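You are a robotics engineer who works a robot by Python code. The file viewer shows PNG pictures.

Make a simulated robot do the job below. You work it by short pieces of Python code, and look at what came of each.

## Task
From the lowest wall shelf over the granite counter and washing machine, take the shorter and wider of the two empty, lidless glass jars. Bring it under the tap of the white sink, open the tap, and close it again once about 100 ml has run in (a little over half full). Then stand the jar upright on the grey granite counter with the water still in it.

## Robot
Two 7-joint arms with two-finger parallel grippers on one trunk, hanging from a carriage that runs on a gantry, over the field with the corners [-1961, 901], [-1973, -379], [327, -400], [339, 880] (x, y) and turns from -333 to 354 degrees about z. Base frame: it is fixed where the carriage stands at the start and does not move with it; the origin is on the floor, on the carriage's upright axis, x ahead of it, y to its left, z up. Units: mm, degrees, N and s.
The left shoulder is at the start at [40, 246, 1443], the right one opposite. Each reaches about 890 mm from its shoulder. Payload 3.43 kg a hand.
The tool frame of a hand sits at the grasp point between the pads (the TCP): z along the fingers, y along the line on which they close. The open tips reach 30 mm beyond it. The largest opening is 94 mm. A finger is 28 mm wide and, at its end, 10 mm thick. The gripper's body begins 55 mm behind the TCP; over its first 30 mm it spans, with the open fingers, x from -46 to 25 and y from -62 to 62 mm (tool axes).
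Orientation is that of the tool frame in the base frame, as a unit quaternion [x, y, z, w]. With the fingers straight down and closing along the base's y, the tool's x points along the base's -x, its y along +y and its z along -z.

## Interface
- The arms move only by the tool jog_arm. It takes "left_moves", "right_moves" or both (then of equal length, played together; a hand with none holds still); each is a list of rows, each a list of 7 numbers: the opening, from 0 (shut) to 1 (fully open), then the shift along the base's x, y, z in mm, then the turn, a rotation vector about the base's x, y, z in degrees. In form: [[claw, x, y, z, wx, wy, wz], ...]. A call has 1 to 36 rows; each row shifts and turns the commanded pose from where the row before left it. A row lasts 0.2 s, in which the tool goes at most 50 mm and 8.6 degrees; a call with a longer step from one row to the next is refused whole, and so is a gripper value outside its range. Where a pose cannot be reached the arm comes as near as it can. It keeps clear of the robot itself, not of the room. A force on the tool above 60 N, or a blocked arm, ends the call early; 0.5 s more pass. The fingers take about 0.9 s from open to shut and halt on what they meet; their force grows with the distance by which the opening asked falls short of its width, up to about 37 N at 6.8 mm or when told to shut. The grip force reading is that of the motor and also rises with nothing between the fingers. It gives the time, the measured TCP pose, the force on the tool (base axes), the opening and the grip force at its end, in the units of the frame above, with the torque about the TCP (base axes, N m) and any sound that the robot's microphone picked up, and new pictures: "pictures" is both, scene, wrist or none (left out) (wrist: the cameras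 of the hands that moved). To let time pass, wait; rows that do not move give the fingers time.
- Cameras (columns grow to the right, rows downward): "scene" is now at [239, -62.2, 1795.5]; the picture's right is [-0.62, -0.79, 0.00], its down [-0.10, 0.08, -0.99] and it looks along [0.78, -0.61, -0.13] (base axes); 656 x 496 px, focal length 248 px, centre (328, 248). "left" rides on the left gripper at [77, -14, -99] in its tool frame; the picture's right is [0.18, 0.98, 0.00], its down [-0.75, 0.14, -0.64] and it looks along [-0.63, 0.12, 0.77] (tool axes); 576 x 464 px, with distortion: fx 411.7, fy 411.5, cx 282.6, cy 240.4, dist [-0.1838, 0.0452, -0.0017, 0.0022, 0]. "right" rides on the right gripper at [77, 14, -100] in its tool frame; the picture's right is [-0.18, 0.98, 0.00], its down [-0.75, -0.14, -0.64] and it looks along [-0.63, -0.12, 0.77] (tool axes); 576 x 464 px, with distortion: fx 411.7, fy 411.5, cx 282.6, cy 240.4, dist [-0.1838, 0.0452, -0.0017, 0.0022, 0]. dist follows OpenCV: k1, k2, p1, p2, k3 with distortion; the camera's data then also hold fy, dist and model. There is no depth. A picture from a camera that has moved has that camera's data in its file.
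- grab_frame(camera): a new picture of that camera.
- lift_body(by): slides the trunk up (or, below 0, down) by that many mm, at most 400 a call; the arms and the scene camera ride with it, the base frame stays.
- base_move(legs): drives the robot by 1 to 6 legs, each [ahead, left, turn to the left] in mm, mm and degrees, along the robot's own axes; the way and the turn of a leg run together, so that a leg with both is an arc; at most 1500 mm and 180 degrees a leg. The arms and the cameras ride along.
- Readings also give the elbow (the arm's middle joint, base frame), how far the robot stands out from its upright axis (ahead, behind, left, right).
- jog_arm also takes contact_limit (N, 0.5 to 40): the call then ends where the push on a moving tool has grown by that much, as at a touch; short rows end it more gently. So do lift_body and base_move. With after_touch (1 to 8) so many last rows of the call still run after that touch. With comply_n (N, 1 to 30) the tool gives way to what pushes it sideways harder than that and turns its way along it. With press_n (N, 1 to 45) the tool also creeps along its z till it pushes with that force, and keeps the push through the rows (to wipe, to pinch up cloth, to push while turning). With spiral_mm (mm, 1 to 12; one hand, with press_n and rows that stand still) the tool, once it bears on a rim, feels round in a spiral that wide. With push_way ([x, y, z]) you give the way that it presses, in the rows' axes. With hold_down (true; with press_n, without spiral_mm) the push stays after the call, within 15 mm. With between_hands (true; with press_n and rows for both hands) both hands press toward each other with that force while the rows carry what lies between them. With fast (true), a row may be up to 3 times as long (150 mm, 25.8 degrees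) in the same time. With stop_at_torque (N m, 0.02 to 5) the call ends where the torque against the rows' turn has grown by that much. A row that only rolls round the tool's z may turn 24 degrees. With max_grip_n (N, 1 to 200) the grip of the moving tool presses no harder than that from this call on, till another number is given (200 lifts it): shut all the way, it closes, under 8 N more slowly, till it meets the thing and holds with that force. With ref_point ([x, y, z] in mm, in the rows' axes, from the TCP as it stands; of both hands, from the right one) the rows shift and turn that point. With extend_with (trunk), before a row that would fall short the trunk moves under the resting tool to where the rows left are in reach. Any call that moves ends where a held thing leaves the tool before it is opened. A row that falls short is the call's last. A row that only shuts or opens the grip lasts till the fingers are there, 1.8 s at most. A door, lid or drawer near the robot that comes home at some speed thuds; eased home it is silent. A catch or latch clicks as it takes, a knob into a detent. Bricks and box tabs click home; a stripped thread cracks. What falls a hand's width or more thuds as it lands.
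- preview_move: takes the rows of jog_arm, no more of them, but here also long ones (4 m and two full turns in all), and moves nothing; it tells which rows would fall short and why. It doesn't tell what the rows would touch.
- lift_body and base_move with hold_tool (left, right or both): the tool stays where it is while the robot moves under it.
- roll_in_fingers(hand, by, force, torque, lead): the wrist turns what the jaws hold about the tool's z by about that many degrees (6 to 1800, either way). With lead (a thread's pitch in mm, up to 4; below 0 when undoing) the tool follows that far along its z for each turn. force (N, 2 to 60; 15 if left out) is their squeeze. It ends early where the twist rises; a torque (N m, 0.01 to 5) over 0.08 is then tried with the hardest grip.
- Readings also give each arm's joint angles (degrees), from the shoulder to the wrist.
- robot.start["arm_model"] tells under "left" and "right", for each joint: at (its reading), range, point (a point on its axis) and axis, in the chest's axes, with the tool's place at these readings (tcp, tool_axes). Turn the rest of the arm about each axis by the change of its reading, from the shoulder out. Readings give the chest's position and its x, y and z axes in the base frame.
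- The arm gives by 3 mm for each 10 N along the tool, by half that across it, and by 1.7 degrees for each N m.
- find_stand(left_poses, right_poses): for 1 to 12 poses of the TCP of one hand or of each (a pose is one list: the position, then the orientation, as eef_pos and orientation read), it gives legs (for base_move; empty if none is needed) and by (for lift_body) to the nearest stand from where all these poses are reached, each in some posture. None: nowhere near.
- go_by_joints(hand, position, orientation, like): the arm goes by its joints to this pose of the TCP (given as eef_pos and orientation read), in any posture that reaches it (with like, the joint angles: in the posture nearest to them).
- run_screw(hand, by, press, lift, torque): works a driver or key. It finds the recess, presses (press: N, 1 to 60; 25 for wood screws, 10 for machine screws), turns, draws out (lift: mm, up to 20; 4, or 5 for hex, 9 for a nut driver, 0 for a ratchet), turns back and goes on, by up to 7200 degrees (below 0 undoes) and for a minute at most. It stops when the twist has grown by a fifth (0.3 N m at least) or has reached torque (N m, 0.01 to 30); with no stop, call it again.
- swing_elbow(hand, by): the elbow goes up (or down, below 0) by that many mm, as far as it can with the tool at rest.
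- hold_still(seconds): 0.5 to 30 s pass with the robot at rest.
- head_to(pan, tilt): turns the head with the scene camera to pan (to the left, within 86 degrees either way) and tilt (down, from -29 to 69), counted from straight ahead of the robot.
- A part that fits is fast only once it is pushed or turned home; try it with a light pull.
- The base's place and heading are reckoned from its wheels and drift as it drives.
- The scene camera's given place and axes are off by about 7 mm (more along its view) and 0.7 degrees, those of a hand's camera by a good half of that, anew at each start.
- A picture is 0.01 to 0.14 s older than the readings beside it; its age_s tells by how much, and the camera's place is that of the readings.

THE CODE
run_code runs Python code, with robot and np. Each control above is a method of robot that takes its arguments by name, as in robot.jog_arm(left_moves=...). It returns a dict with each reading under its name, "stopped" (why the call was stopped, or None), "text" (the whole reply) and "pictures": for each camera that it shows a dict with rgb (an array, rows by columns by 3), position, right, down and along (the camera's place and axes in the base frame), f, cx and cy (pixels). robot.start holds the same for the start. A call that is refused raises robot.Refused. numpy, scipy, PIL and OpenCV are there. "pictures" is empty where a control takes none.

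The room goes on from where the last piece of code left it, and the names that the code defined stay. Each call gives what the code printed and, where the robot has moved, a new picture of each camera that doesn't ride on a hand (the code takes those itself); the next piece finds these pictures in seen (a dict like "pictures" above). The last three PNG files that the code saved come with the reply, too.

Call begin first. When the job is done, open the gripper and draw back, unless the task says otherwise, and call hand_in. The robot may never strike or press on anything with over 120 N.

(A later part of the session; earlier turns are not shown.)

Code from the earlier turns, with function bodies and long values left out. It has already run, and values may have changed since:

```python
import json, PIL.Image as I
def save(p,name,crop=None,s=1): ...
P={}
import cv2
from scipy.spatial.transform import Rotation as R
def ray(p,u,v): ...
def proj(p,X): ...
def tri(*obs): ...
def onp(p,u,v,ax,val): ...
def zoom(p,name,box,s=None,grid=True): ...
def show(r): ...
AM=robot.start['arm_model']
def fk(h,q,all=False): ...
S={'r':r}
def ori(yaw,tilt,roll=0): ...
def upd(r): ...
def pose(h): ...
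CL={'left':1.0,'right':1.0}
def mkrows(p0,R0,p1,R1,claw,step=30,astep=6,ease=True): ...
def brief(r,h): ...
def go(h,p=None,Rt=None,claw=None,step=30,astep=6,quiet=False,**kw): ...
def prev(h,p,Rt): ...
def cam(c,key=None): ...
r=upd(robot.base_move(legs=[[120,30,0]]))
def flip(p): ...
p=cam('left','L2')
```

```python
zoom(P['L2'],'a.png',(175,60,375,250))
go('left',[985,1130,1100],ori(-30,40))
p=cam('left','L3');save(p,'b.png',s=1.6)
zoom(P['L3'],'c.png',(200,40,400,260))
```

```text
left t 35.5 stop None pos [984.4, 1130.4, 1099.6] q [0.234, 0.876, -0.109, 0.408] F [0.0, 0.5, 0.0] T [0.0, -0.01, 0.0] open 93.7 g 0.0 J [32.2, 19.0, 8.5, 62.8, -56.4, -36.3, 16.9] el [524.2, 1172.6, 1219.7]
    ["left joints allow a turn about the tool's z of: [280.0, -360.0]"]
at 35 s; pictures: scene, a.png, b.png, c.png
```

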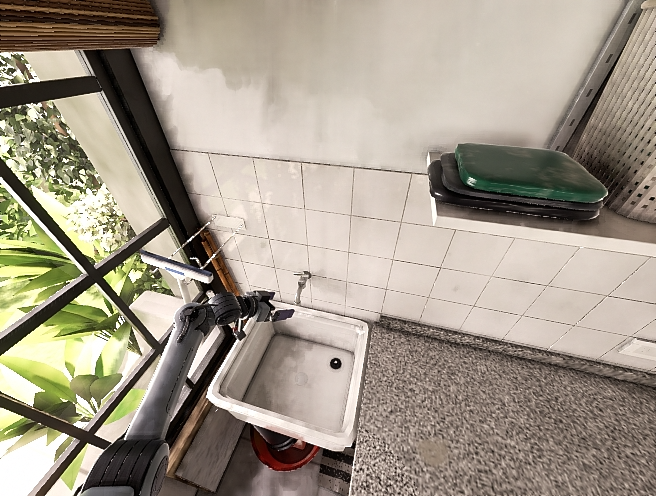

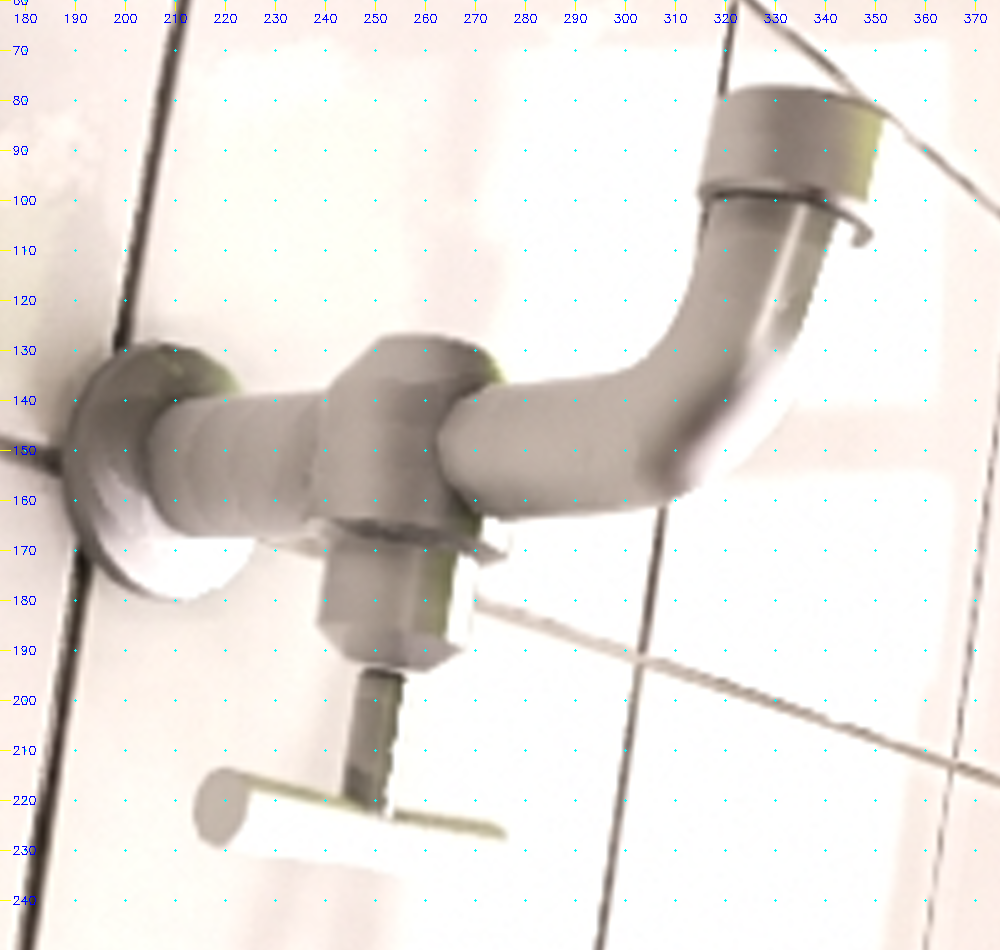

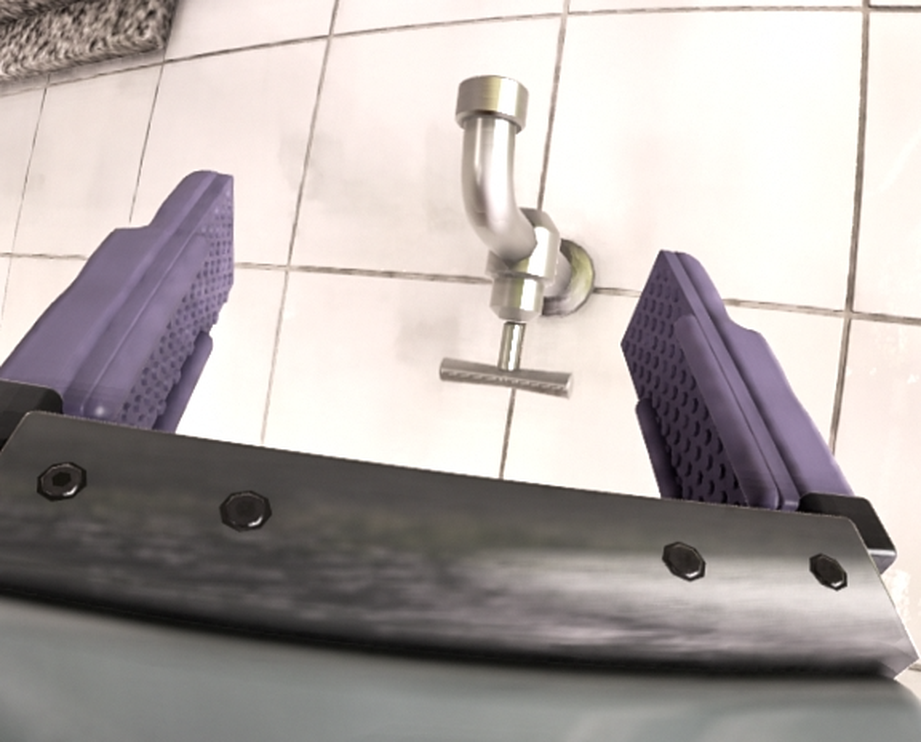

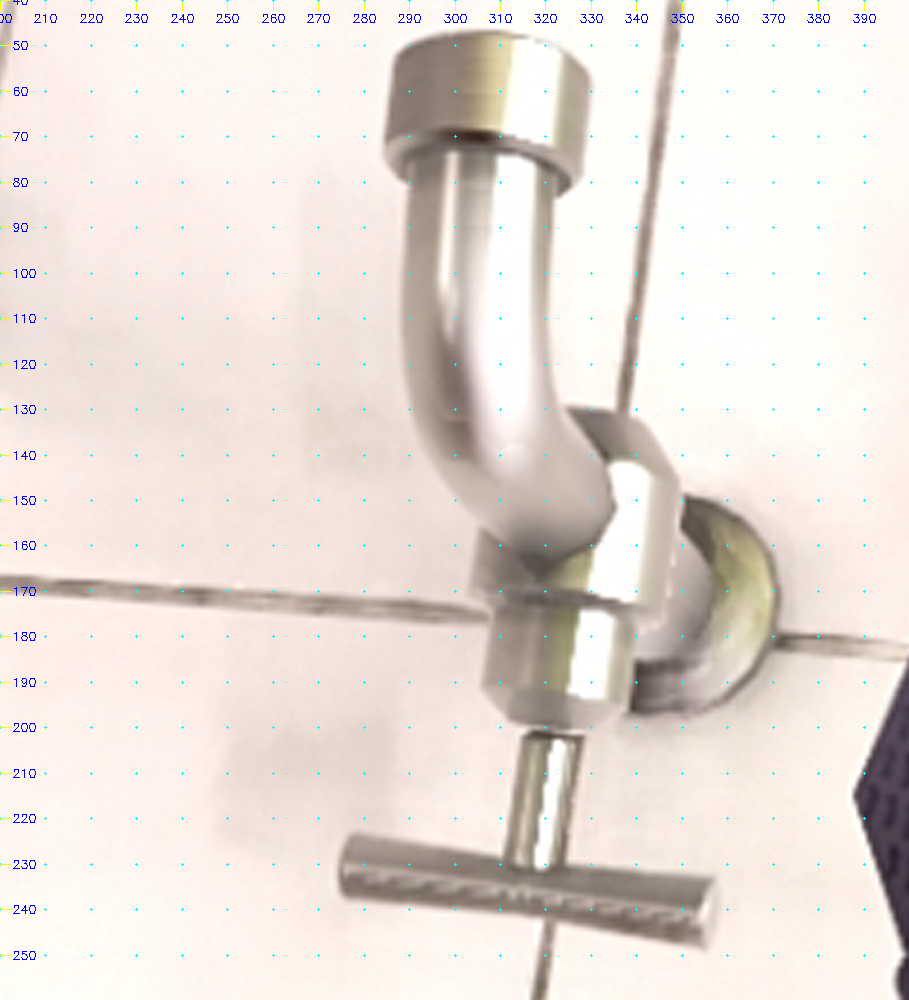

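```python
a,b,c=P['L1'],P['L2'],P['L3']
for n,o in dict(barR=((260.7,216),(219,221.3),(276.5,230)),barL=((331.5,226.5),(274,232),(355.5,240.5)),stem_top=((297,218),(248.3,221.5),(317.5,230.5)),stem_bot=((299.8,191.5),(251.3,194),(321.5,201)),spout_top=((328.5,91),(332,103),(306,76.5)),spout_end=((331,72.5),(335.5,82),(308.3,55)),wall=((293,167),(205,155),(347,173))).items():
    print(n,tri((a,*o[0]),(b,*o[1]),(c,*o[2])))
print('tile x',tri((a,485/1.6,25/1.6),(c,566/1.6,14/1.6)))
print('tile x2',tri((a,714/1.6,80/1.6),(b,515/1.6,93/1.6),(c,865/1.6,8/1.6)))
go('left',[860,1060,1130],ori(0,60))
p=cam('left','L4');save(p,'a.png',s=1.6)
P['t2']=cam('scene')
zoom(P['t2'],'b.png',(190,260,450,490))
zoom(P['t1'],'c.png',(200,250,460,480))
```

```text
barR (array([1130.5, 1063.3, 1096.1]), [[-1.0, 0.4], [0.5, 0.2], [0.7, -0.6]])
barL (array([1129.8, 1119.7, 1096.3]), [[-0.7, 0.7], [0.3, -0.2], [0.5, -0.6]])
stem_top (array([1132.1, 1092.2, 1092.8]), [[-0.2, -0.2], [-0.0, 0.7], [0.3, -0.6]])
stem_bot (array([1132.7, 1091.8, 1072.6]), [[-0.1, 0.8], [0.0, -0.2], [0.1, -0.7]])
spout_top (array([1074.8, 1092.6, 1010.8]), [[-1.0, 0.6], [1.0, -1.0], [0.9, 0.6]])
spout_end (array([1074.2, 1092.3,  997.5]), [[-1.2, -0.1], [0.6, 0.2], [1.0, -0.1]])
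wall (array([1189.2, 1090.9, 1042.2]), [[0.6, -0.5], [-0.2, -0.4], [-0.4, 0.9]])
tile x (array([1187.9, 1079.1,  893.8]), [[-0.3, 1.0], [0.1, -1.2]])
tile x2 (array([1188.5, 1229.7,  895. ]), [[-0.9, 1.0], [0.3, -0.4], [0.7, -0.8]])
left t 37.5 stop None pos [860.0, 1061.4, 1130.0] q [-0.002, 0.966, 0.0, 0.258] F [0.0, 0.5, 0.3] T [0.0, 0.01, 0.02] open 93.7 g 0.1 J [19.7, -1.6, 14.5, 100.1, -68.6, -89.2, 54.8] el [470.0, 1055.8, 1165.1]
    ["left joints allow a turn about the tool's z of: [240.0, -240.0]"]
at 37 s; pictures: scene, a.png, b.png, c.png
```

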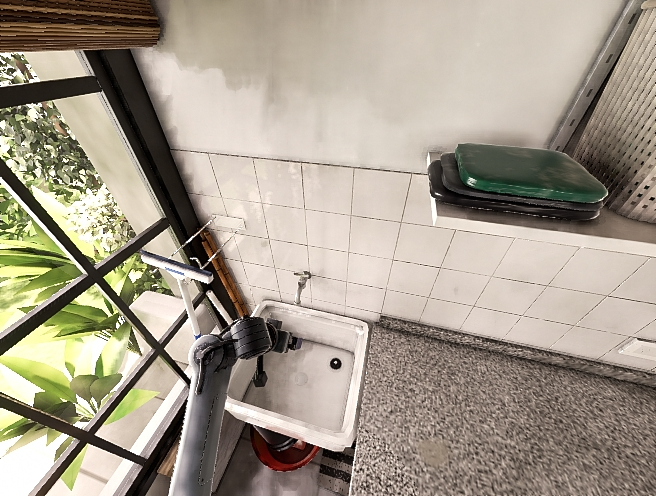

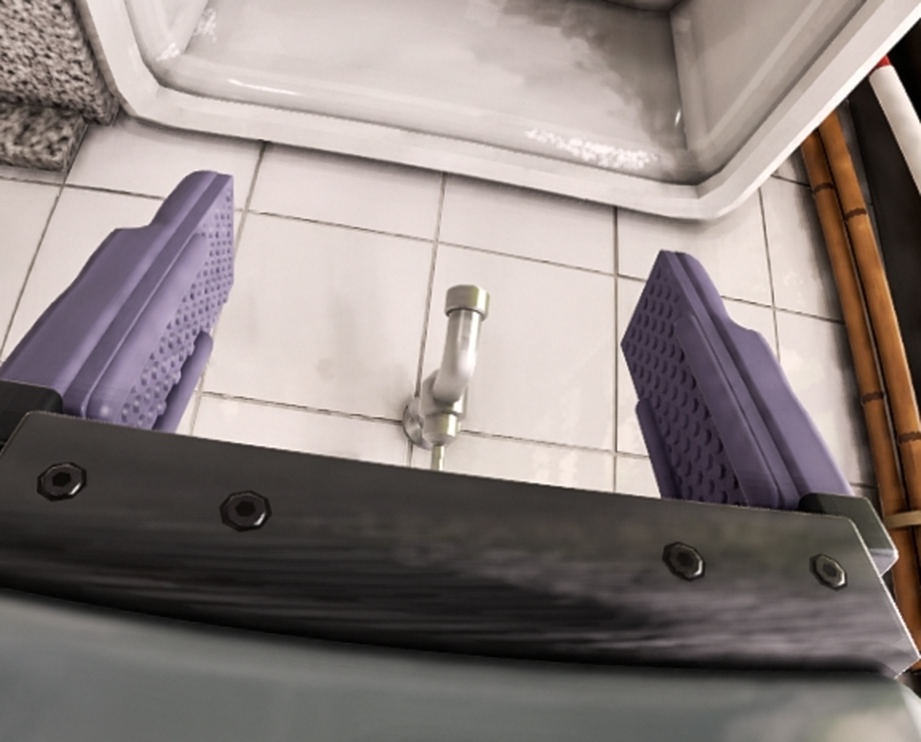

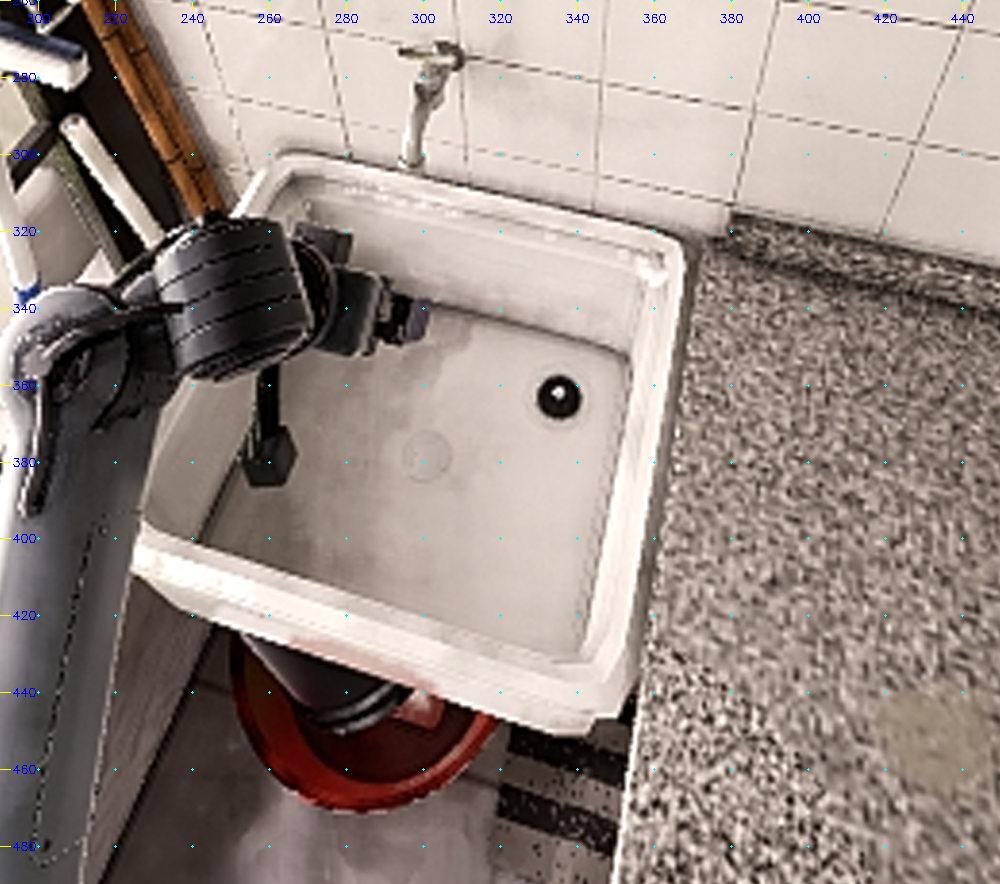

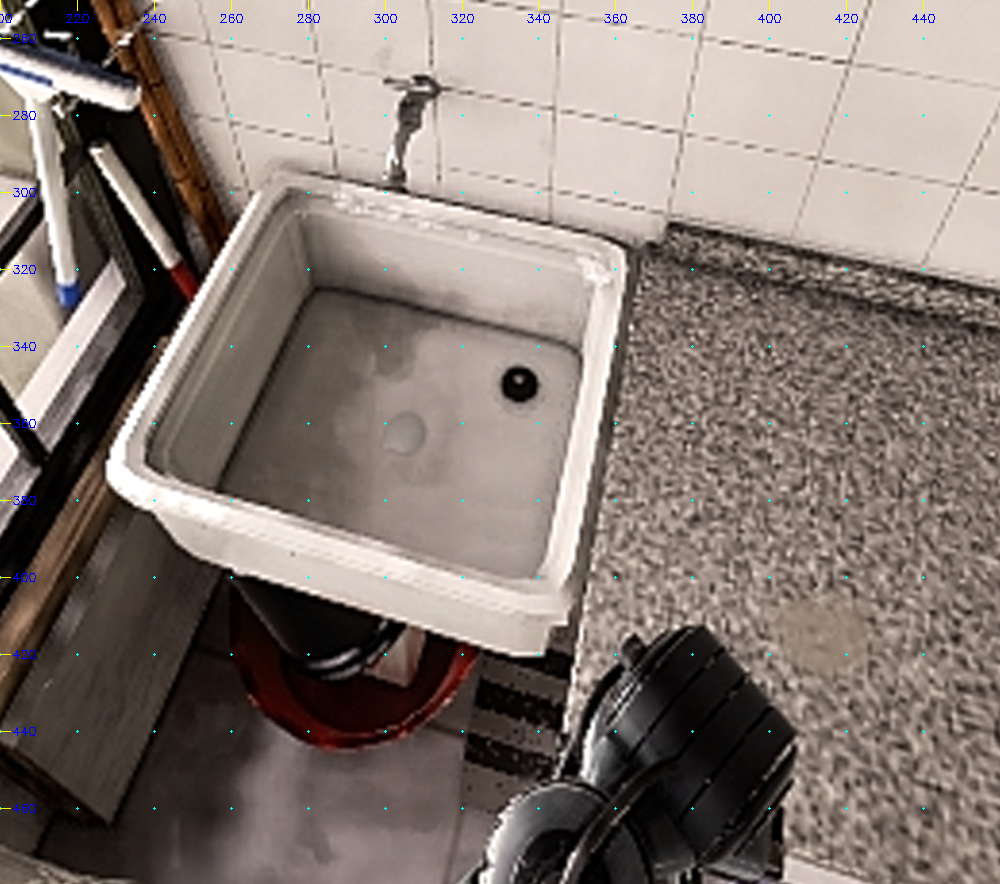

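```python
print('sink rim',tri((P['t2'],268,299),(P['t1'],274,294.5),(P['L4'],712/1.6,221/1.6)),tri((P['t2'],367,323),(P['t1'],362,313.5),(P['L4'],125/1.6,113/1.6)))
print('splash',tri((P['t2'],380,315),(P['t1'],374,308),(P['L4'],66/1.6,170/1.6)))
print('squeegee',tri((P['t2'],211,277),(P['t1'],235,275)))
go('left',[740,1060,1090],ori(0,75))
r=upd(robot.base_move(legs=[[-250,-300,0]]))
r=upd(robot.lift_body(by=150));show(r)
r=upd(robot.base_move(legs=[[0,-860,0]]));show(r)
print(r['text'])
```

```text
sink rim (array([1179.8, 1304. ,  827.3]), [[-2.7, 0.3], [-0.2, 0.0], [-9.6, -0.0]]) (array([1162.8,  820.7,  836.6]), [[0.3, 0.2], [0.2, 1.1], [2.5, 4.7]])
splash (array([1188.6,  771.5,  874.4]), [[0.6, 0.4], [-0.4, -0.1], [0.5, 0.6]])
squeegee (array([ 919.2, 1272.5, 1254.4]), [[0.0, 0.5], [-0.0, -0.4]])
left t 40.4 stop None pos [744.2, 1059.0, 1088.7] q [0.0, 0.99, -0.002, 0.14] F [0.0, -0.3, 0.1] T [-0.01, 0.0, -0.01] open 93.7 g 0.0 J [0.2, -4.9, 6.5, 117.7, -14.6, -101.6, 7.4] el [358.0, 1034.0, 1135.3]
    ["left hand out of reach, approached as far as the arm can: row 7 (row 7: the arm would meet the robot's body; short by 6.0 mm and 1.0 degrees)", "left joints allow a turn about the tool's z of: [0.0, -200.0]"]
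stopped None; time_s 45.5; left_eef_pos [483.6, 768.4, 1240.5]; left_orientation [-0.001, 0.99, -0.001, 0.14]; left_contact_force [0.0, -0.1, 0.4]; left_opening 93.7; left_gripper_force 0.1; left_joint angles [0.2, -4.9, 6.4, 117.6, -14.4, -101.6, 7.2]; left_elbow [99.1, 742.0, 1284.6]; right_eef_pos [236.8, 283.8, 1179.1]; right_orientation [0.005, 1.0, 0.0, 0.0]; right_contact_force [0.0, -0.4, -0.2]; right_opening 93.8; right_gripper_force 0.1; right_joint angles [-34.5, 19.7, -17.2, 137.8, 32.2, -100.7, -6.4]; right_elbow [-97.6, 171.6, 1342.3]; robot x, y, heading [22.5, 525.6, -0.9]; chest position [23.4, 522.6, 1623.4]; stands out [485.0, 195.0, 313.0, 423.0]; 
stopped None; time_s 50.0; left_eef_pos [474.1, -92.6, 1241.0]; left_orientation [0.0, 0.99, -0.002, 0.14]; left_contact_force [0.2, -0.5, 0.9]; left_opening 93.7; left_gripper_force 0.0; left_joint angles [0.2, -4.8, 6.4, 117.7, -14.4, -101.7, 7.3]; left_elbow [88.5, -119.4, 1286.9]; right_eef_pos [226.1, -578.3, 1178.9]; right_orientation [0.006, 1.0, 0.001, 0.001]; right_contact_force [0.2, 0.2, 0.2]; right_opening 93.8; right_gripper_force 0.1; right_joint angles [-34.4, 19.7, -17.2, 137.9, 32.3, -100.8, -6.5]; right_elbow [-108.0, -686.7, 1341.2]; robot x, y, heading [11.7, -336.7, -0.9]; chest position [13.5, -337.6, 1623.8]; stands out [485.0, 195.0, 313.0, 423.0]; 
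time_s: 50.0
left_eef_pos: [474.1, -92.6, 1241.0]
left_orientation: [0.0, 0.99, -0.002, 0.14]
left_contact_force: [0.2, -0.5, 0.9]
left_wrist_torque: [0.0, -0.01, 0.01]
left_opening: 93.7
left_gripper_force: 0.0
left_joint angles: [0.2, -4.8, 6.4, 117.7, -14.4, -101.7, 7.3]
left_elbow: [88.5, -119.4, 1286.9]
right_eef_pos: [226.1, -578.3, 1178.9]
right_orientation: [0.006, 1.0, 0.001, 0.001]
right_contact_force: [0.2, 0.2, 0.2]
right_wrist_torque: [0.01, -0.01, -0.04]
right_opening: 93.8
right_gripper_force: 0.1
right_joint angles: [-34.4, 19.7, -17.2, 137.9, 32.3, -100.8, -6.5]
right_elbow: [-108.0, -686.7, 1341.2]
trunk travel left (down, up): [-777.0, 4.0]
robot x, y, heading: [11.7, -336.7, -0.9]
stands out: [485.0, 195.0, 313.0, 423.0]
chest position: [13.5, -337.6, 1623.8]
chest axes: [[0.9999, -0.0134, 0.0], [0.0134, 0.9999, -0.0001], [0.0, 0.0001, 1.0]]
head pan, tilt: [14.9, 40.1]
at 50 s; pictures: scene
```

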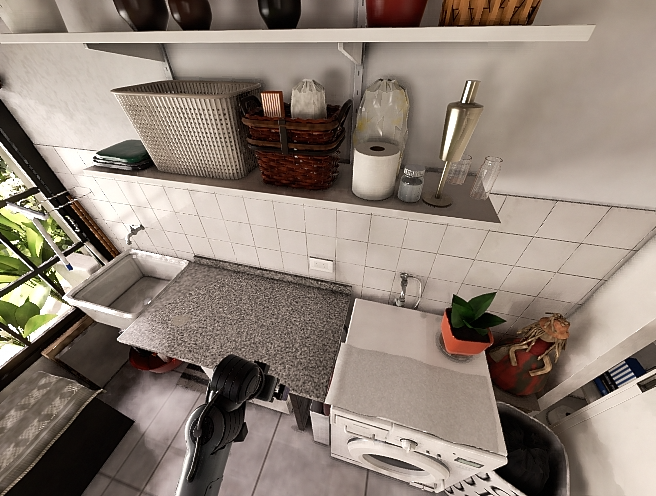

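```python
prev('right',[560,-620,1350],ori(0,60))
go('right',[560,-620,1350],ori(0,60))
prev('right',[660,-600,1660],ori(10,45))
go('right',[660,-600,1660],ori(10,45))
r=upd(robot.head_to(pan=-28,tilt=18));P['s6']=r['pictures']['scene']
p=cam('right','R1');save(p,'a.png',s=1.6)
```

```text
right hand would fall short: row 1, 2, 3, 4, 5, 6, 7, 8, 9 (row 1: the arm would meet the robot's body; short by 32.0 mm and 2.0 degrees; another posture of the arm reaches the last pose; with extend_with the robot looks for a place from which the rows are in reach)
right t 50.6 stop None pos [234.7, -577.8, 1185.1] q [0.007, 1.0, 0.003, 0.008] F [0.4, 0.2, -0.2] T [0.03, -0.04, 0.0] open 93.8 g 0.0 J [-33.1, 19.2, -16.6, 138.0, 32.2, -101.6, -7.2] el [-105.0, -684.1, 1336.6]
    ["right hand out of reach, approached as far as the arm can: row 2 (row 2: the arm would meet the robot's body; short by 17.0 mm and 1.0 degrees)", "right joints allow a turn about the tool's z of: [180.0, 0.0]"]
right hand would fall short: row 1, 2, 3, 4, 5, 6, 7, 8, 9, 10, 11, 12, 13, 14, 15 (row 1: the arm would meet the robot's body; short by 43.0 mm and 3.0 degrees; another posture of the arm reaches the last pose; with extend_with the robot looks for a place from which the rows are in reach)
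right t 50.9 stop None pos [234.8, -577.9, 1185.1] q [0.007, 1.0, 0.003, 0.008] F [0.8, -0.5, 0.1] T [-0.03, 0.01, -0.03] open 93.8 g 0.0 J [-33.1, 19.2, -16.6, 138.0, 32.2, -101.6, -7.1] el [-105.0, -684.1, 1336.6]
    ["right hand out of reach, approached as far as the arm can: row 1 (row 1: the arm would meet the robot's body; short by 10.0 mm and 1.0 degrees)", "right joints allow a turn about the tool's z of: [180.0, 0.0]"]
at 52 s; pictures: scene, a.png
```

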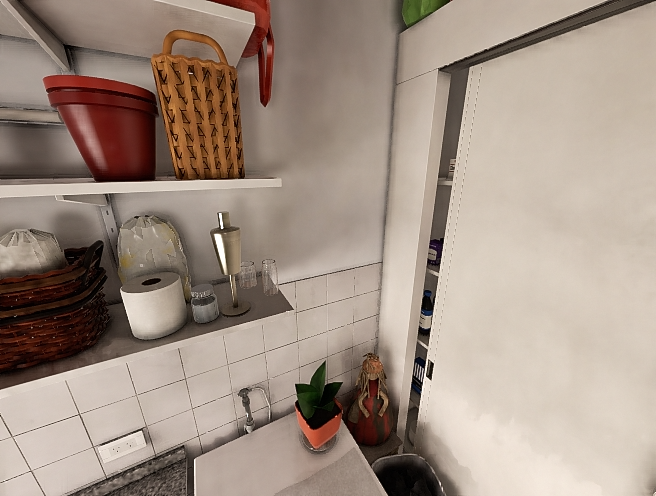

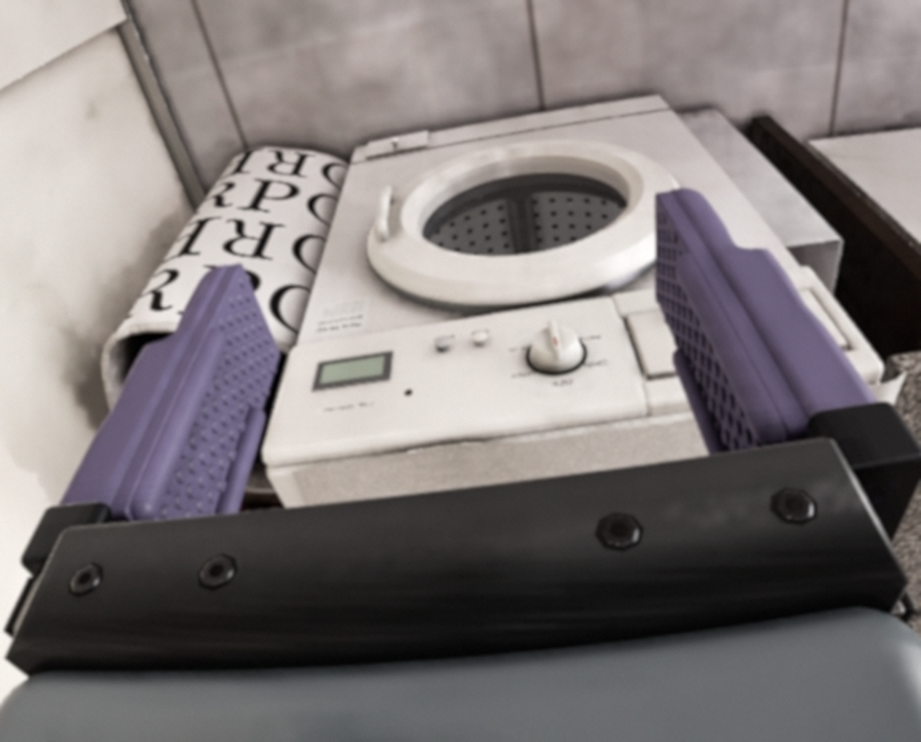

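```python
def okrows(h,rows):
    t=robot.preview_move(**{h+'_moves':rows})['text'];return ('every row is in reach' in t),t
def path(h,wps,claw=None,step=30,astep=6,force=False,**kw):
    if claw is not None: CL[h]=claw
    for p,Rt in wps:
        p0,R0=pose(h)
        ok,t=okrows(h,mkrows(p0,R0,p0 if p is None else p,R0 if Rt is None else Rt,CL[h],45,8,False))
        if not ok and not force: print('NOT RUN',p,t);return False
        r=go(h,p,Rt,step=step,astep=astep,**kw)
        if r['stopped'] or 'out of reach' in r['text']: return False
    return True
path('right',[([420,-600,1170],ori(0,60)),([600,-610,1350],ori(5,40)),([660,-600,1660],ori(10,35))])
p=cam('right','R1');save(p,'a.png',s=1.6)
```

```text
right t 55.3 stop None pos [419.7, -599.9, 1169.3] q [0.0, 0.966, -0.003, 0.257] F [-0.1, -0.6, -0.5] T [-0.03, 0.0, -0.05] open 93.8 g 0.1 J [-19.2, -7.5, 4.8, 120.9, 3.8, -71.4, -13.1] el [-32.5, -543.4, 1295.6]
    ["right joints allow a turn about the tool's z of: [10.0, -280.0]"]
right t 57.9 stop None pos [601.9, -609.1, 1349.6] q [-0.042, 0.904, 0.019, 0.425] F [-0.4, -0.7, 0.6] T [0.01, 0.0, 0.0] open 93.8 g 0.0 J [12.9, -11.8, 17.6, 113.5, -23.4, -75.2, -2.2] el [154.4, -526.1, 1304.2]
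    ["right joints allow a turn about the tool's z of: [0.0, -270.0]"]
right t 63.2 stop None pos [658.6, -600.3, 1661.2] q [-0.075, 0.884, 0.038, 0.459] F [0.1, -1.4, 0.2] T [0.03, -0.01, 0.0] open 93.8 g 0.1 J [101.1, 50.2, -68.1, 97.2, -74.0, -20.9, 120.8] el [282.4, -830.4, 1683.9]
    ["right joints allow a turn about the tool's z of: [50.0, -300.0]"]
at 63 s; pictures: scene, a.png
```

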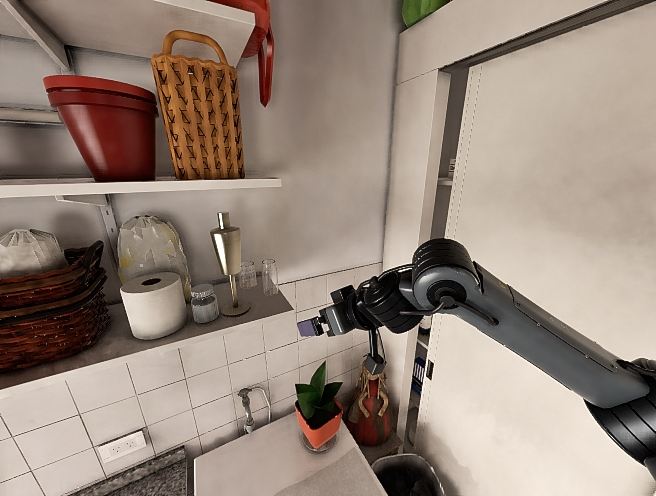

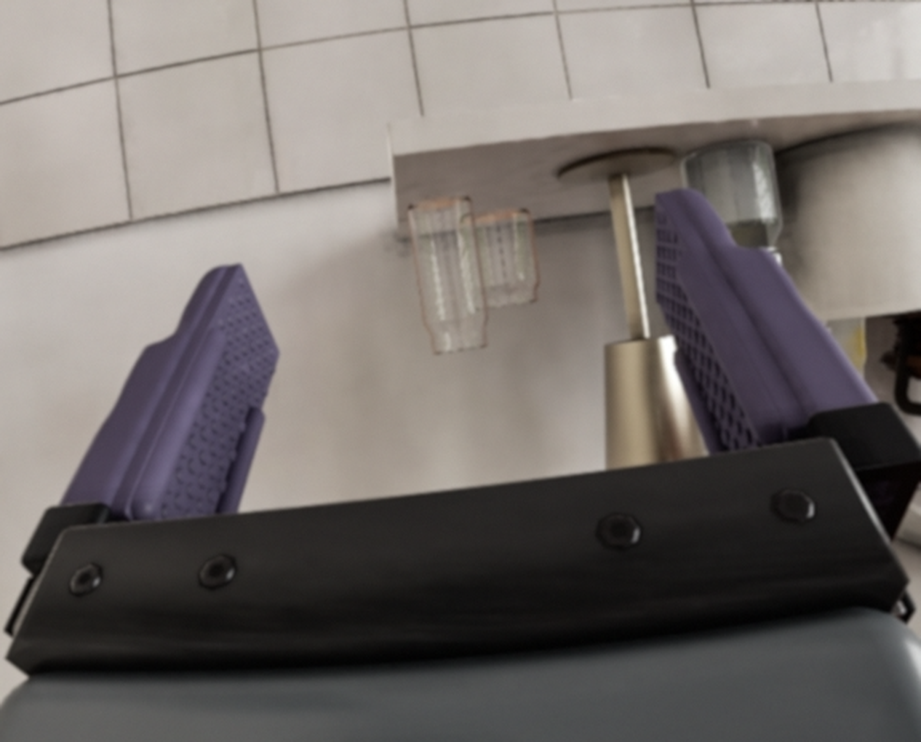

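```python
def overlay(p,name,box,polys,s=None):
    x0,y0,x1,y1=box
    s=s or min(1000/(x1-x0),1000/(y1-y0))
    im=cv2.warpAffine(np.ascontiguousarray(p['rgb']),np.array([[s,0,-x0*s],[0,s,-y0*s]],float),(int((x1-x0)*s),int((y1-y0)*s)),flags=cv2.INTER_CUBIC)
    for pl in polys:
        col=(255,0,0)
        if isinstance(pl,tuple): pl,col=pl
        uv=(proj(p,pl)-[x0,y0])*s
        if len(uv)==1: cv2.circle(im,tuple(np.round(uv[0]).astype(int).tolist()),3,col,-1)
        else: cv2.polylines(im,[np.round(uv).astype(np.int32)],False,col,1,cv2.LINE_AA)
    I.fromarray(im).save(name)
def rectify(p,O,ex,ey,xr,yr,name,s=3,st=20):
    xs=np.arange(xr[0],xr[1],1/s);ys=np.arange(yr[1],yr[0],-1/s)
    X,Y=np.meshgrid(xs,ys);pts=np.array(O)+X[...,None]*np.array(ex)+Y[...,None]*np.array(ey)
    uv=proj(p,pts.reshape(-1,3)).reshape(*X.shape,2).astype(np.float32)
    im=cv2.remap(np.ascontiguousarray(p['rgb']),uv[...,0],uv[...,1],cv2.INTER_CUBIC)
    for x in range(int(-(-xr[0]//st)*st),int(xr[1]),st):
        Xp=int((x-xr[0])*s);cv2.putText(im,str(x),(Xp-12,14),0,0.35,(0,0,255),1)
        for y in range(int(-(-yr[0]//st)*st),int(yr[1]),st): cv2.circle(im,(Xp,int((yr[1]-y)*s)),1,(0,255,255),-1)
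    for y in range(int(-(-yr[0]//st)*st),int(yr[1]),st): cv2.putText(im,str(y),(2,int((yr[1]-y)*s)+4),0,0.35,(0,0,255),1)
    if name: I.fromarray(im).save(name)
    return im
path('right',[([640,-560,1660],ori(55,55))])
p=cam('scene','h1');t,Rt=pose('right');M=Rt.as_matrix()
print((p['position']-t)@M)
rectify(p,t,M[:,0],-M[:,2],(-140,140),(-50,280),'a.png')
```

```text
right t 65.9 stop None pos [640.1, -559.7, 1659.6] q [-0.439, 0.847, 0.14, 0.266] F [0.2, -0.2, 0.6] T [0.02, -0.01, 0.0] open 93.8 g 0.0 J [123.1, 38.4, -100.0, 71.6, -72.9, 32.8, 78.7] el [289.4, -774.0, 1774.1]
    ["right joints allow a turn about the tool's z of: [100.0, -280.0]"]
[-106.5  408.5 -286.3]
at 66 s; pictures: scene, a.png
```

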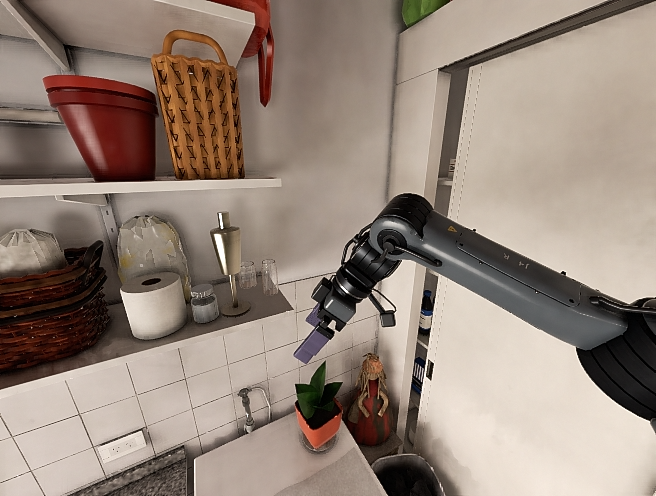

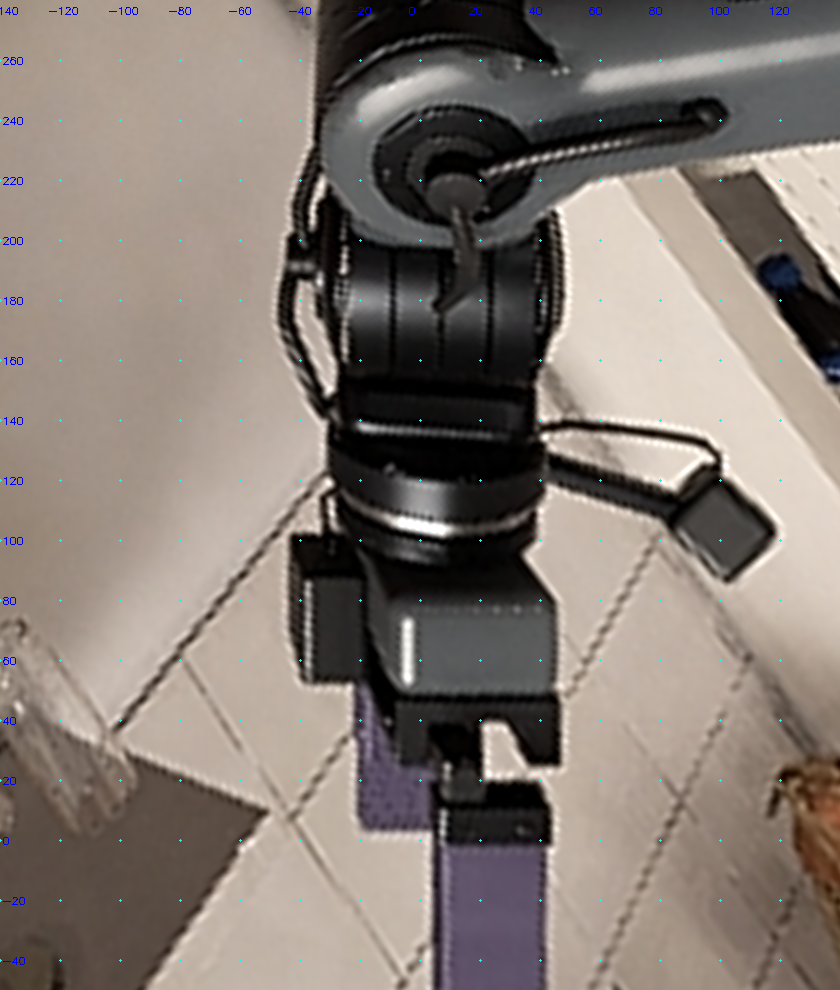

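```python
from scipy.optimize import minimize, least_squares
def fkw(h,q,base):
    # base = chest x,y,z,heading
    pos,Rt,pts,axs=fk(h,q,True);Rb=R.from_euler('z',base[3],degrees=True).as_matrix();c=np.array(base[:3],float)
    return Rb@pos+c,Rb@Rt,pts@Rb.T+c,axs@Rb.T
def curbase():
    r=S['r'];ax=np.array(r['chest axes']);return [*r['chest position'],np.degrees(np.arctan2(ax[0][1],ax[0][0]))]
def spheres(h,q,base,op=94):
    pos,Rt,pts,axs=fkw(h,q,base);out=[]
    for k in np.linspace(0,1,5): out.append(('upper',pts[2]+(pts[3]-pts[2])*k,58))
    for k in np.linspace(0.1,1,8): out.append(('fore',pts[3]+(pts[4]-pts[3])*k,45))
    for s in(-20,20): out.append(('j5',pts[4]+axs[4]*s,45));out.append(('j6',pts[5]+axs[5]*s*0.7,43))
    out.append(('j56',(pts[4]+pts[5])/2,45))
    return out+toolsph(h,pos,Rt,op)
def toolsph(h,pos,Rt,op=94):
    out=[];sy=14 if h=='right' else -14
    L=[('wrist',[0,0,-150],40),('wrist',[0,0,-120],39),('cam',[87,sy,-110],21),('brk',[58,sy,-120],12)]
    for y in(-55,-28,0,28,55):
        for x in(-18,18):
            for z in(-62,-85,-105): L.append(('body',[x,y,z],8))
    for y in(-20,20):
        for z in(-70,-100): L.append(('box',[-38,y,z],9))
    for s in(-1,1):
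        for x in(-9,9):
            L+= [('fing',[x,s*(op/2+5),25],6),('fing',[x,s*(op/2+6),5],7),('fing',[x,s*(op/2+9),-20],9),('fing',[x,s*(op/2+12),-45],10)]
    return [(n,pos+Rt@np.array(v,float),r) for n,v,r in L]
def dcyl(p,c,r,z0,z1):
    a=np.hypot(p[:,0]-c[0],p[:,1]-c[1])-r;b=np.maximum(z0-p[:,2],p[:,2]-z1)
    return np.hypot(np.maximum(a,0),np.maximum(b,0))+np.minimum(np.maximum(a,b),0)
def dbox(p,lo,hi):
    d=np.maximum(np.array(lo)-p,p-np.array(hi));return np.linalg.norm(np.maximum(d,0),axis=1)+np.minimum(d.max(1),0)
SC=dict(wall=1165,lamp=(957,-458),tall=(1008,-579),jar=(1105,-528),sz=1560,uz=1910,ye=-607)
def obst(p):
    z=SC['sz'];l=SC['lamp']
    return dict(wall=SC['wall']-p[:,0],lamp=np.min([dcyl(p,l,40,z+190,z+255),dcyl(p,l,33,z+120,z+190),dcyl(p,l,16,z+250,z+292),dcyl(p,l,7,z,z+120),dcyl(p,l,45,z,z+8)],0),
      tall=dcyl(p,SC['tall'],25,z,z+117),shelf=dbox(p,(868,SC['ye'],z-22),(1200,900,z)),upper=dbox(p,(868,SC['ye'],SC['uz']),(1200,900,SC['uz']+400)),cab=p[:,1]+1190)
def clear(sp):
    p=np.array([s[1] for s in sp]);r=np.array([s[2] for s in sp]);o=obst(p)
    return {k:(round(float((v-r).min()),0),sp[int((v-r).argmin())][0]) for k,v in o.items()}
def ik(h,p,Rt,base,q0,w=0.02):
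    lo,hi=np.array(AM[h]['range']).T;Rm=Rt.as_matrix()
    def f(q):
        a,b,_,_=fkw(h,q,base);return np.r_[a-p,R.from_matrix(b@Rm.T).as_rotvec(degrees=True)*5,(q-q0)*w]
    s=least_squares(f,np.clip(q0,lo+3,hi-3),bounds=(lo+2,hi-2),max_nfev=40);return s.x,np.linalg.norm(f(s.x)[:6])
for t in(60,70,75,80,85):
    for y in(-10,0,10,20,30):
        c=clear(toolsph('right',np.array([1105,-528,1628.]),ori(y,t).as_matrix(),84));print(t,y,{k:c[k] for k in('wall','lamp','tall')})
q=S['r']['right_joint angles'];print(fkw('right',q,curbase())[0],pose('right')[0])
```

```text
60 -10 {'wall': (26.0, 'fing'), 'lamp': (-14.0, 'cam'), 'tall': (9.0, 'body')}
60 0 {'wall': (34.0, 'fing'), 'lamp': (5.0, 'cam'), 'tall': (13.0, 'body')}
60 10 {'wall': (26.0, 'fing'), 'lamp': (27.0, 'cam'), 'tall': (8.0, 'cam')}
60 20 {'wall': (19.0, 'fing'), 'lamp': (36.0, 'body'), 'tall': (-10.0, 'cam')}
60 30 {'wall': (13.0, 'fing'), 'lamp': (42.0, 'body'), 'tall': (-18.0, 'cam')}
70 -10 {'wall': (29.0, 'fing'), 'lamp': (-6.0, 'cam'), 'tall': (17.0, 'body')}
70 0 {'wall': (37.0, 'fing'), 'lamp': (9.0, 'cam'), 'tall': (26.0, 'body')}
70 10 {'wall': (29.0, 'fing'), 'lamp': (28.0, 'cam'), 'tall': (14.0, 'cam')}
70 20 {'wall': (22.0, 'fing'), 'lamp': (46.0, 'body'), 'tall': (4.0, 'cam')}
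70 30 {'wall': (16.0, 'fing'), 'lamp': (48.0, 'body'), 'tall': (4.0, 'cam')}
75 -10 {'wall': (29.0, 'box'), 'lamp': (0.0, 'cam'), 'tall': (22.0, 'body')}
75 0 {'wall': (32.0, 'box'), 'lamp': (12.0, 'cam'), 'tall': (31.0, 'body')}
75 10 {'wall': (29.0, 'box'), 'lamp': (29.0, 'cam'), 'tall': (21.0, 'cam')}
75 20 {'wall': (24.0, 'fing'), 'lamp': (48.0, 'cam'), 'tall': (14.0, 'cam')}
75 30 {'wall': (17.0, 'fing'), 'lamp': (51.0, 'body'), 'tall': (14.0, 'cam')}
80 -10 {'wall': (23.0, 'box'), 'lamp': (7.0, 'cam'), 'tall': (28.0, 'body')}
80 0 {'wall': (26.0, 'box'), 'lamp': (17.0, 'cam'), 'tall': (37.0, 'body')}
80 10 {'wall': (23.0, 'box'), 'lamp': (32.0, 'cam'), 'tall': (29.0, 'cam')}
80 20 {'wall': (20.0, 'box'), 'lamp': (48.0, 'cam'), 'tall': (23.0, 'cam')}
80 30 {'wall': (18.0, 'body'), 'lamp': (54.0, 'body'), 'tall': (23.0, 'cam')}
85 -10 {'wall': (16.0, 'box'), 'lamp': (14.0, 'cam'), 'tall': (33.0, 'body')}
85 0 {'wall': (19.0, 'box'), 'lamp': (20.0, 'cam'), 'tall': (42.0, 'body')}
85 10 {'wall': (16.0, 'box'), 'lamp': (32.0, 'cam'), 'tall': (37.0, 'cam')}
85 20 {'wall': (14.0, 'box'), 'lamp': (46.0, 'cam'), 'tall': (32.0, 'cam')}
85 30 {'wall': (13.0, 'box'), 'lamp': (58.0, 'body'), 'tall': (32.0, 'cam')}
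[ 639.4 -560.3 1659.6] [ 640.1 -559.7 1659.6]
at 66 s; pictures: none, as the robot has not moved
```

```python
rng=np.random.default_rng(0)
lo,hi=np.array(AM['right']['range']).T
import time;t0=time.time()
for bx,hd in((320,0),(320,15),(320,30),(320,45),(240,45)):
    base=[bx,-390,1625,hd];res=[]
    for k in range(10):
        q0=np.array([rng.uniform(80,150),rng.uniform(-10,60),rng.uniform(-120,40),rng.uniform(20,80),0,-70,0])
        q,e=ik('right',np.array([1105,-528,1635.]),ori(10,74),base,q0)
        if e<2:
            c=clear(spheres('right',q,base,84));res.append((round(fkw('right',q,base)[2][3][2]),q.round(0).tolist(),fkw('right',q,base)[2][3].round(0).tolist(),c['upper'],c['lamp'],c['wall'][0]))
    print(bx,hd)
    for x in sorted(res)[::2]:print('  ',x[1:])
print(time.time()-t0)
```

```text
320 0
320 15
   ([91.0, 8.0, 20.0, 29.0, -54.0, -113.0, 43.0], [759.0, -587.0, 1662.0], (47.0, 'j6'), (28.0, 'j6'), 30.0)
   ([91.0, 8.0, 20.0, 29.0, -54.0, -113.0, 43.0], [759.0, -587.0, 1662.0], (47.0, 'j6'), (28.0, 'j6'), 30.0)
   ([91.0, 8.0, 20.0, 29.0, -54.0, -113.0, 44.0], [759.0, -587.0, 1663.0], (47.0, 'j6'), (28.0, 'j6'), 30.0)
   ([105.0, 13.0, 3.0, 4.0, -61.0, -95.0, 53.0], [743.0, -614.0, 1739.0], (46.0, 'j6'), (28.0, 'j6'), 30.0)
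320 30
320 45
240 45
   ([107.0, 49.0, 14.0, 9.0, -82.0, -113.0, 64.0], [767.0, -577.0, 1716.0], (46.0, 'j6'), (29.0, 'cam'), 30.0)
   ([111.0, 49.0, 2.0, 4.0, -81.0, -104.0, 64.0], [761.0, -581.0, 1734.0], (46.0, 'j6'), (29.0, 'cam'), 30.0)
   ([108.0, 37.0, -24.0, 4.0, 81.0, -104.0, -84.0], [760.0, -493.0, 1738.0], (46.0, 'j6'), (-69.0, 'fore'), 30.0)
1.982102394104004
at 66 s; pictures: none, as the robot has not moved
```

```python
def scan(h,p,Rt,base,n=14,op=84):
    lo,hi=np.array(AM[h]['range']).T;res={}
    for k in range(n):
        q0=np.array([rng.uniform(60,160),rng.uniform(-20,80),rng.uniform(-130,60),rng.uniform(10,90),rng.uniform(-70,30),rng.uniform(-110,20),rng.uniform(-30,100)])
        q,e=ik(h,p,Rt,base,q0,0.005)
        if e<2:
            c=clear(spheres(h,q,base,op));res[int(q[2]//15)]=(q.round(0).astype(int).tolist(),fkw(h,q,base)[2][3].round(0).tolist(),c['upper'],c['lamp'],c['shelf'][0])
    return [res[k] for k in sorted(res)]
for bx,hd in((320,10),(320,15),(320,20),(320,25),(320,30)):
  for t in(74,):
    print(bx,hd,t)
    for x in scan('right',np.array([1105,-528,1635.]),ori(10,t),[bx,-390,1625,hd],25):print('  ',x)
```

```text
320 10 74
   ([88, 2, -3, 35, 11, -108, -11], [738.0, -576.0, 1645.0], (49.0, 'j6'), (-6.0, 'j5'), 42.0)
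   ([104, 6, 2, 4, -40, -93, 34], [723.0, -608.0, 1738.0], (47.0, 'j6'), (28.0, 'j6'), 42.0)
320 15 74
   ([92, 7, -19, 29, 54, -113, -49], [756.0, -561.0, 1663.0], (46.0, 'j6'), (-40.0, 'fore'), 42.0)
   ([105, 13, 3, 4, -61, -95, 53], [743.0, -614.0, 1739.0], (46.0, 'j6'), (28.0, 'j6'), 42.0)
   ([91, 8, 20, 29, -54, -113, 44], [759.0, -587.0, 1663.0], (47.0, 'j6'), (28.0, 'j6'), 42.0)
320 20 74
   ([105, 19, 8, 4, -77, -101, 67], [763.0, -614.0, 1737.0], (46.0, 'j6'), (29.0, 'cam'), 42.0)
320 25 74
   ([127, 24, -143, 36, -82, 43, 110], [753.0, -590.0, 1798.0], (-17.0, 'j5'), (-7.0, 'fore'), 42.0)
320 30 74
   ([134, 34, -142, 48, -82, 35, 115], [760.0, -621.0, 1811.0], (-22.0, 'j5'), (-3.0, 'j5'), 42.0)
at 66 s; pictures: none, as the robot has not moved
```

```python
path('right',[([580,-720,1640],ori(25,35))])
r=upd(robot.base_move(legs=[[150,-40,0]]));show(r)
```

```text
right t 68.0 stop None pos [580.3, -721.8, 1640.5] q [-0.195, 0.866, 0.101, 0.45] F [0.0, -0.7, 0.1] T [0.01, -0.02, -0.01] open 93.8 g 0.2 J [116.3, 77.2, -88.9, 105.2, -59.0, 7.7, 99.6] el [141.8, -910.9, 1670.8]
    ["right joints allow a turn about the tool's z of: [70.0, -270.0]"]
stopped None; time_s 69.5; left_eef_pos [621.6, -133.3, 1240.5]; left_orientation [-0.001, 0.99, -0.001, 0.14]; left_contact_force [-0.7, 0.9, 0.1]; left_opening 93.7; left_gripper_force 0.1; left_joint angles [0.2, -4.8, 6.4, 117.7, -14.2, -101.7, 7.1]; left_elbow [238.1, -155.8, 1286.2]; right_eef_pos [728.4, -762.0, 1640.7]; right_orientation [-0.196, 0.865, 0.102, 0.449]; right_contact_force [-0.1, 1.0, -0.6]; right_opening 93.8; right_gripper_force 0.0; right_joint angles [116.3, 77.1, -88.9, 105.1, -59.0, 7.7, 99.6]; right_elbow [289.2, -950.2, 1669.3]; robot x, y, heading [161.1, -379.4, -0.6]; chest position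 [161.9, -378.8, 1624.2]; stands out [625.0, 94.0, 313.0, 637.0];
at 70 s; pictures: scene
```

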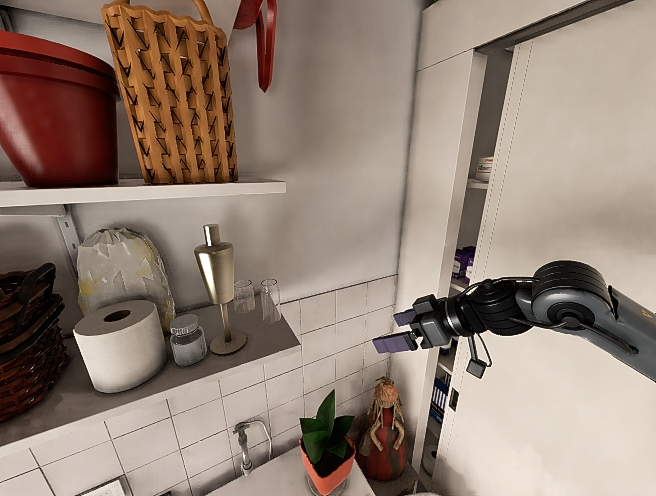

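```python
r=upd(robot.base_move(legs=[[158,-8,0],[0,0,12]]));show(r)
r=upd(robot.head_to(pan=-28,tilt=28));P['s7']=r['pictures']['scene']
zoom(P['s7'],'a.png',(220,130,420,330))
p=cam('right','R2');save(p,'b.png',s=1.6)
```

```text
stopped None; time_s 71.8; left_eef_pos [720.3, -51.8, 1242.6]; left_orientation [-0.105, 0.985, 0.012, 0.139]; left_contact_force [-0.3, -1.1, 1.2]; left_opening 93.7; left_gripper_force 0.0; left_joint angles [0.2, -4.9, 6.4, 117.7, -14.2, -101.6, 7.1]; left_elbow [347.8, -156.5, 1288.8]; right_eef_pos [957.2, -643.3, 1640.8]; right_orientation [-0.287, 0.84, 0.149, 0.436]; right_contact_force [0.5, 0.7, 0.3]; right_opening 93.8; right_gripper_force 0.1; right_joint angles [116.3, 77.1, -88.9, 105.1, -59.0, 7.7, 99.6]; right_elbow [566.2, -919.7, 1669.6]; robot x, y, heading [325.9, -388.2, 11.4]; chest position [322.2, -388.1, 1623.6]; stands out [625.0, 94.0, 313.0, 637.0];
at 73 s; pictures: scene, a.png, b.png
```

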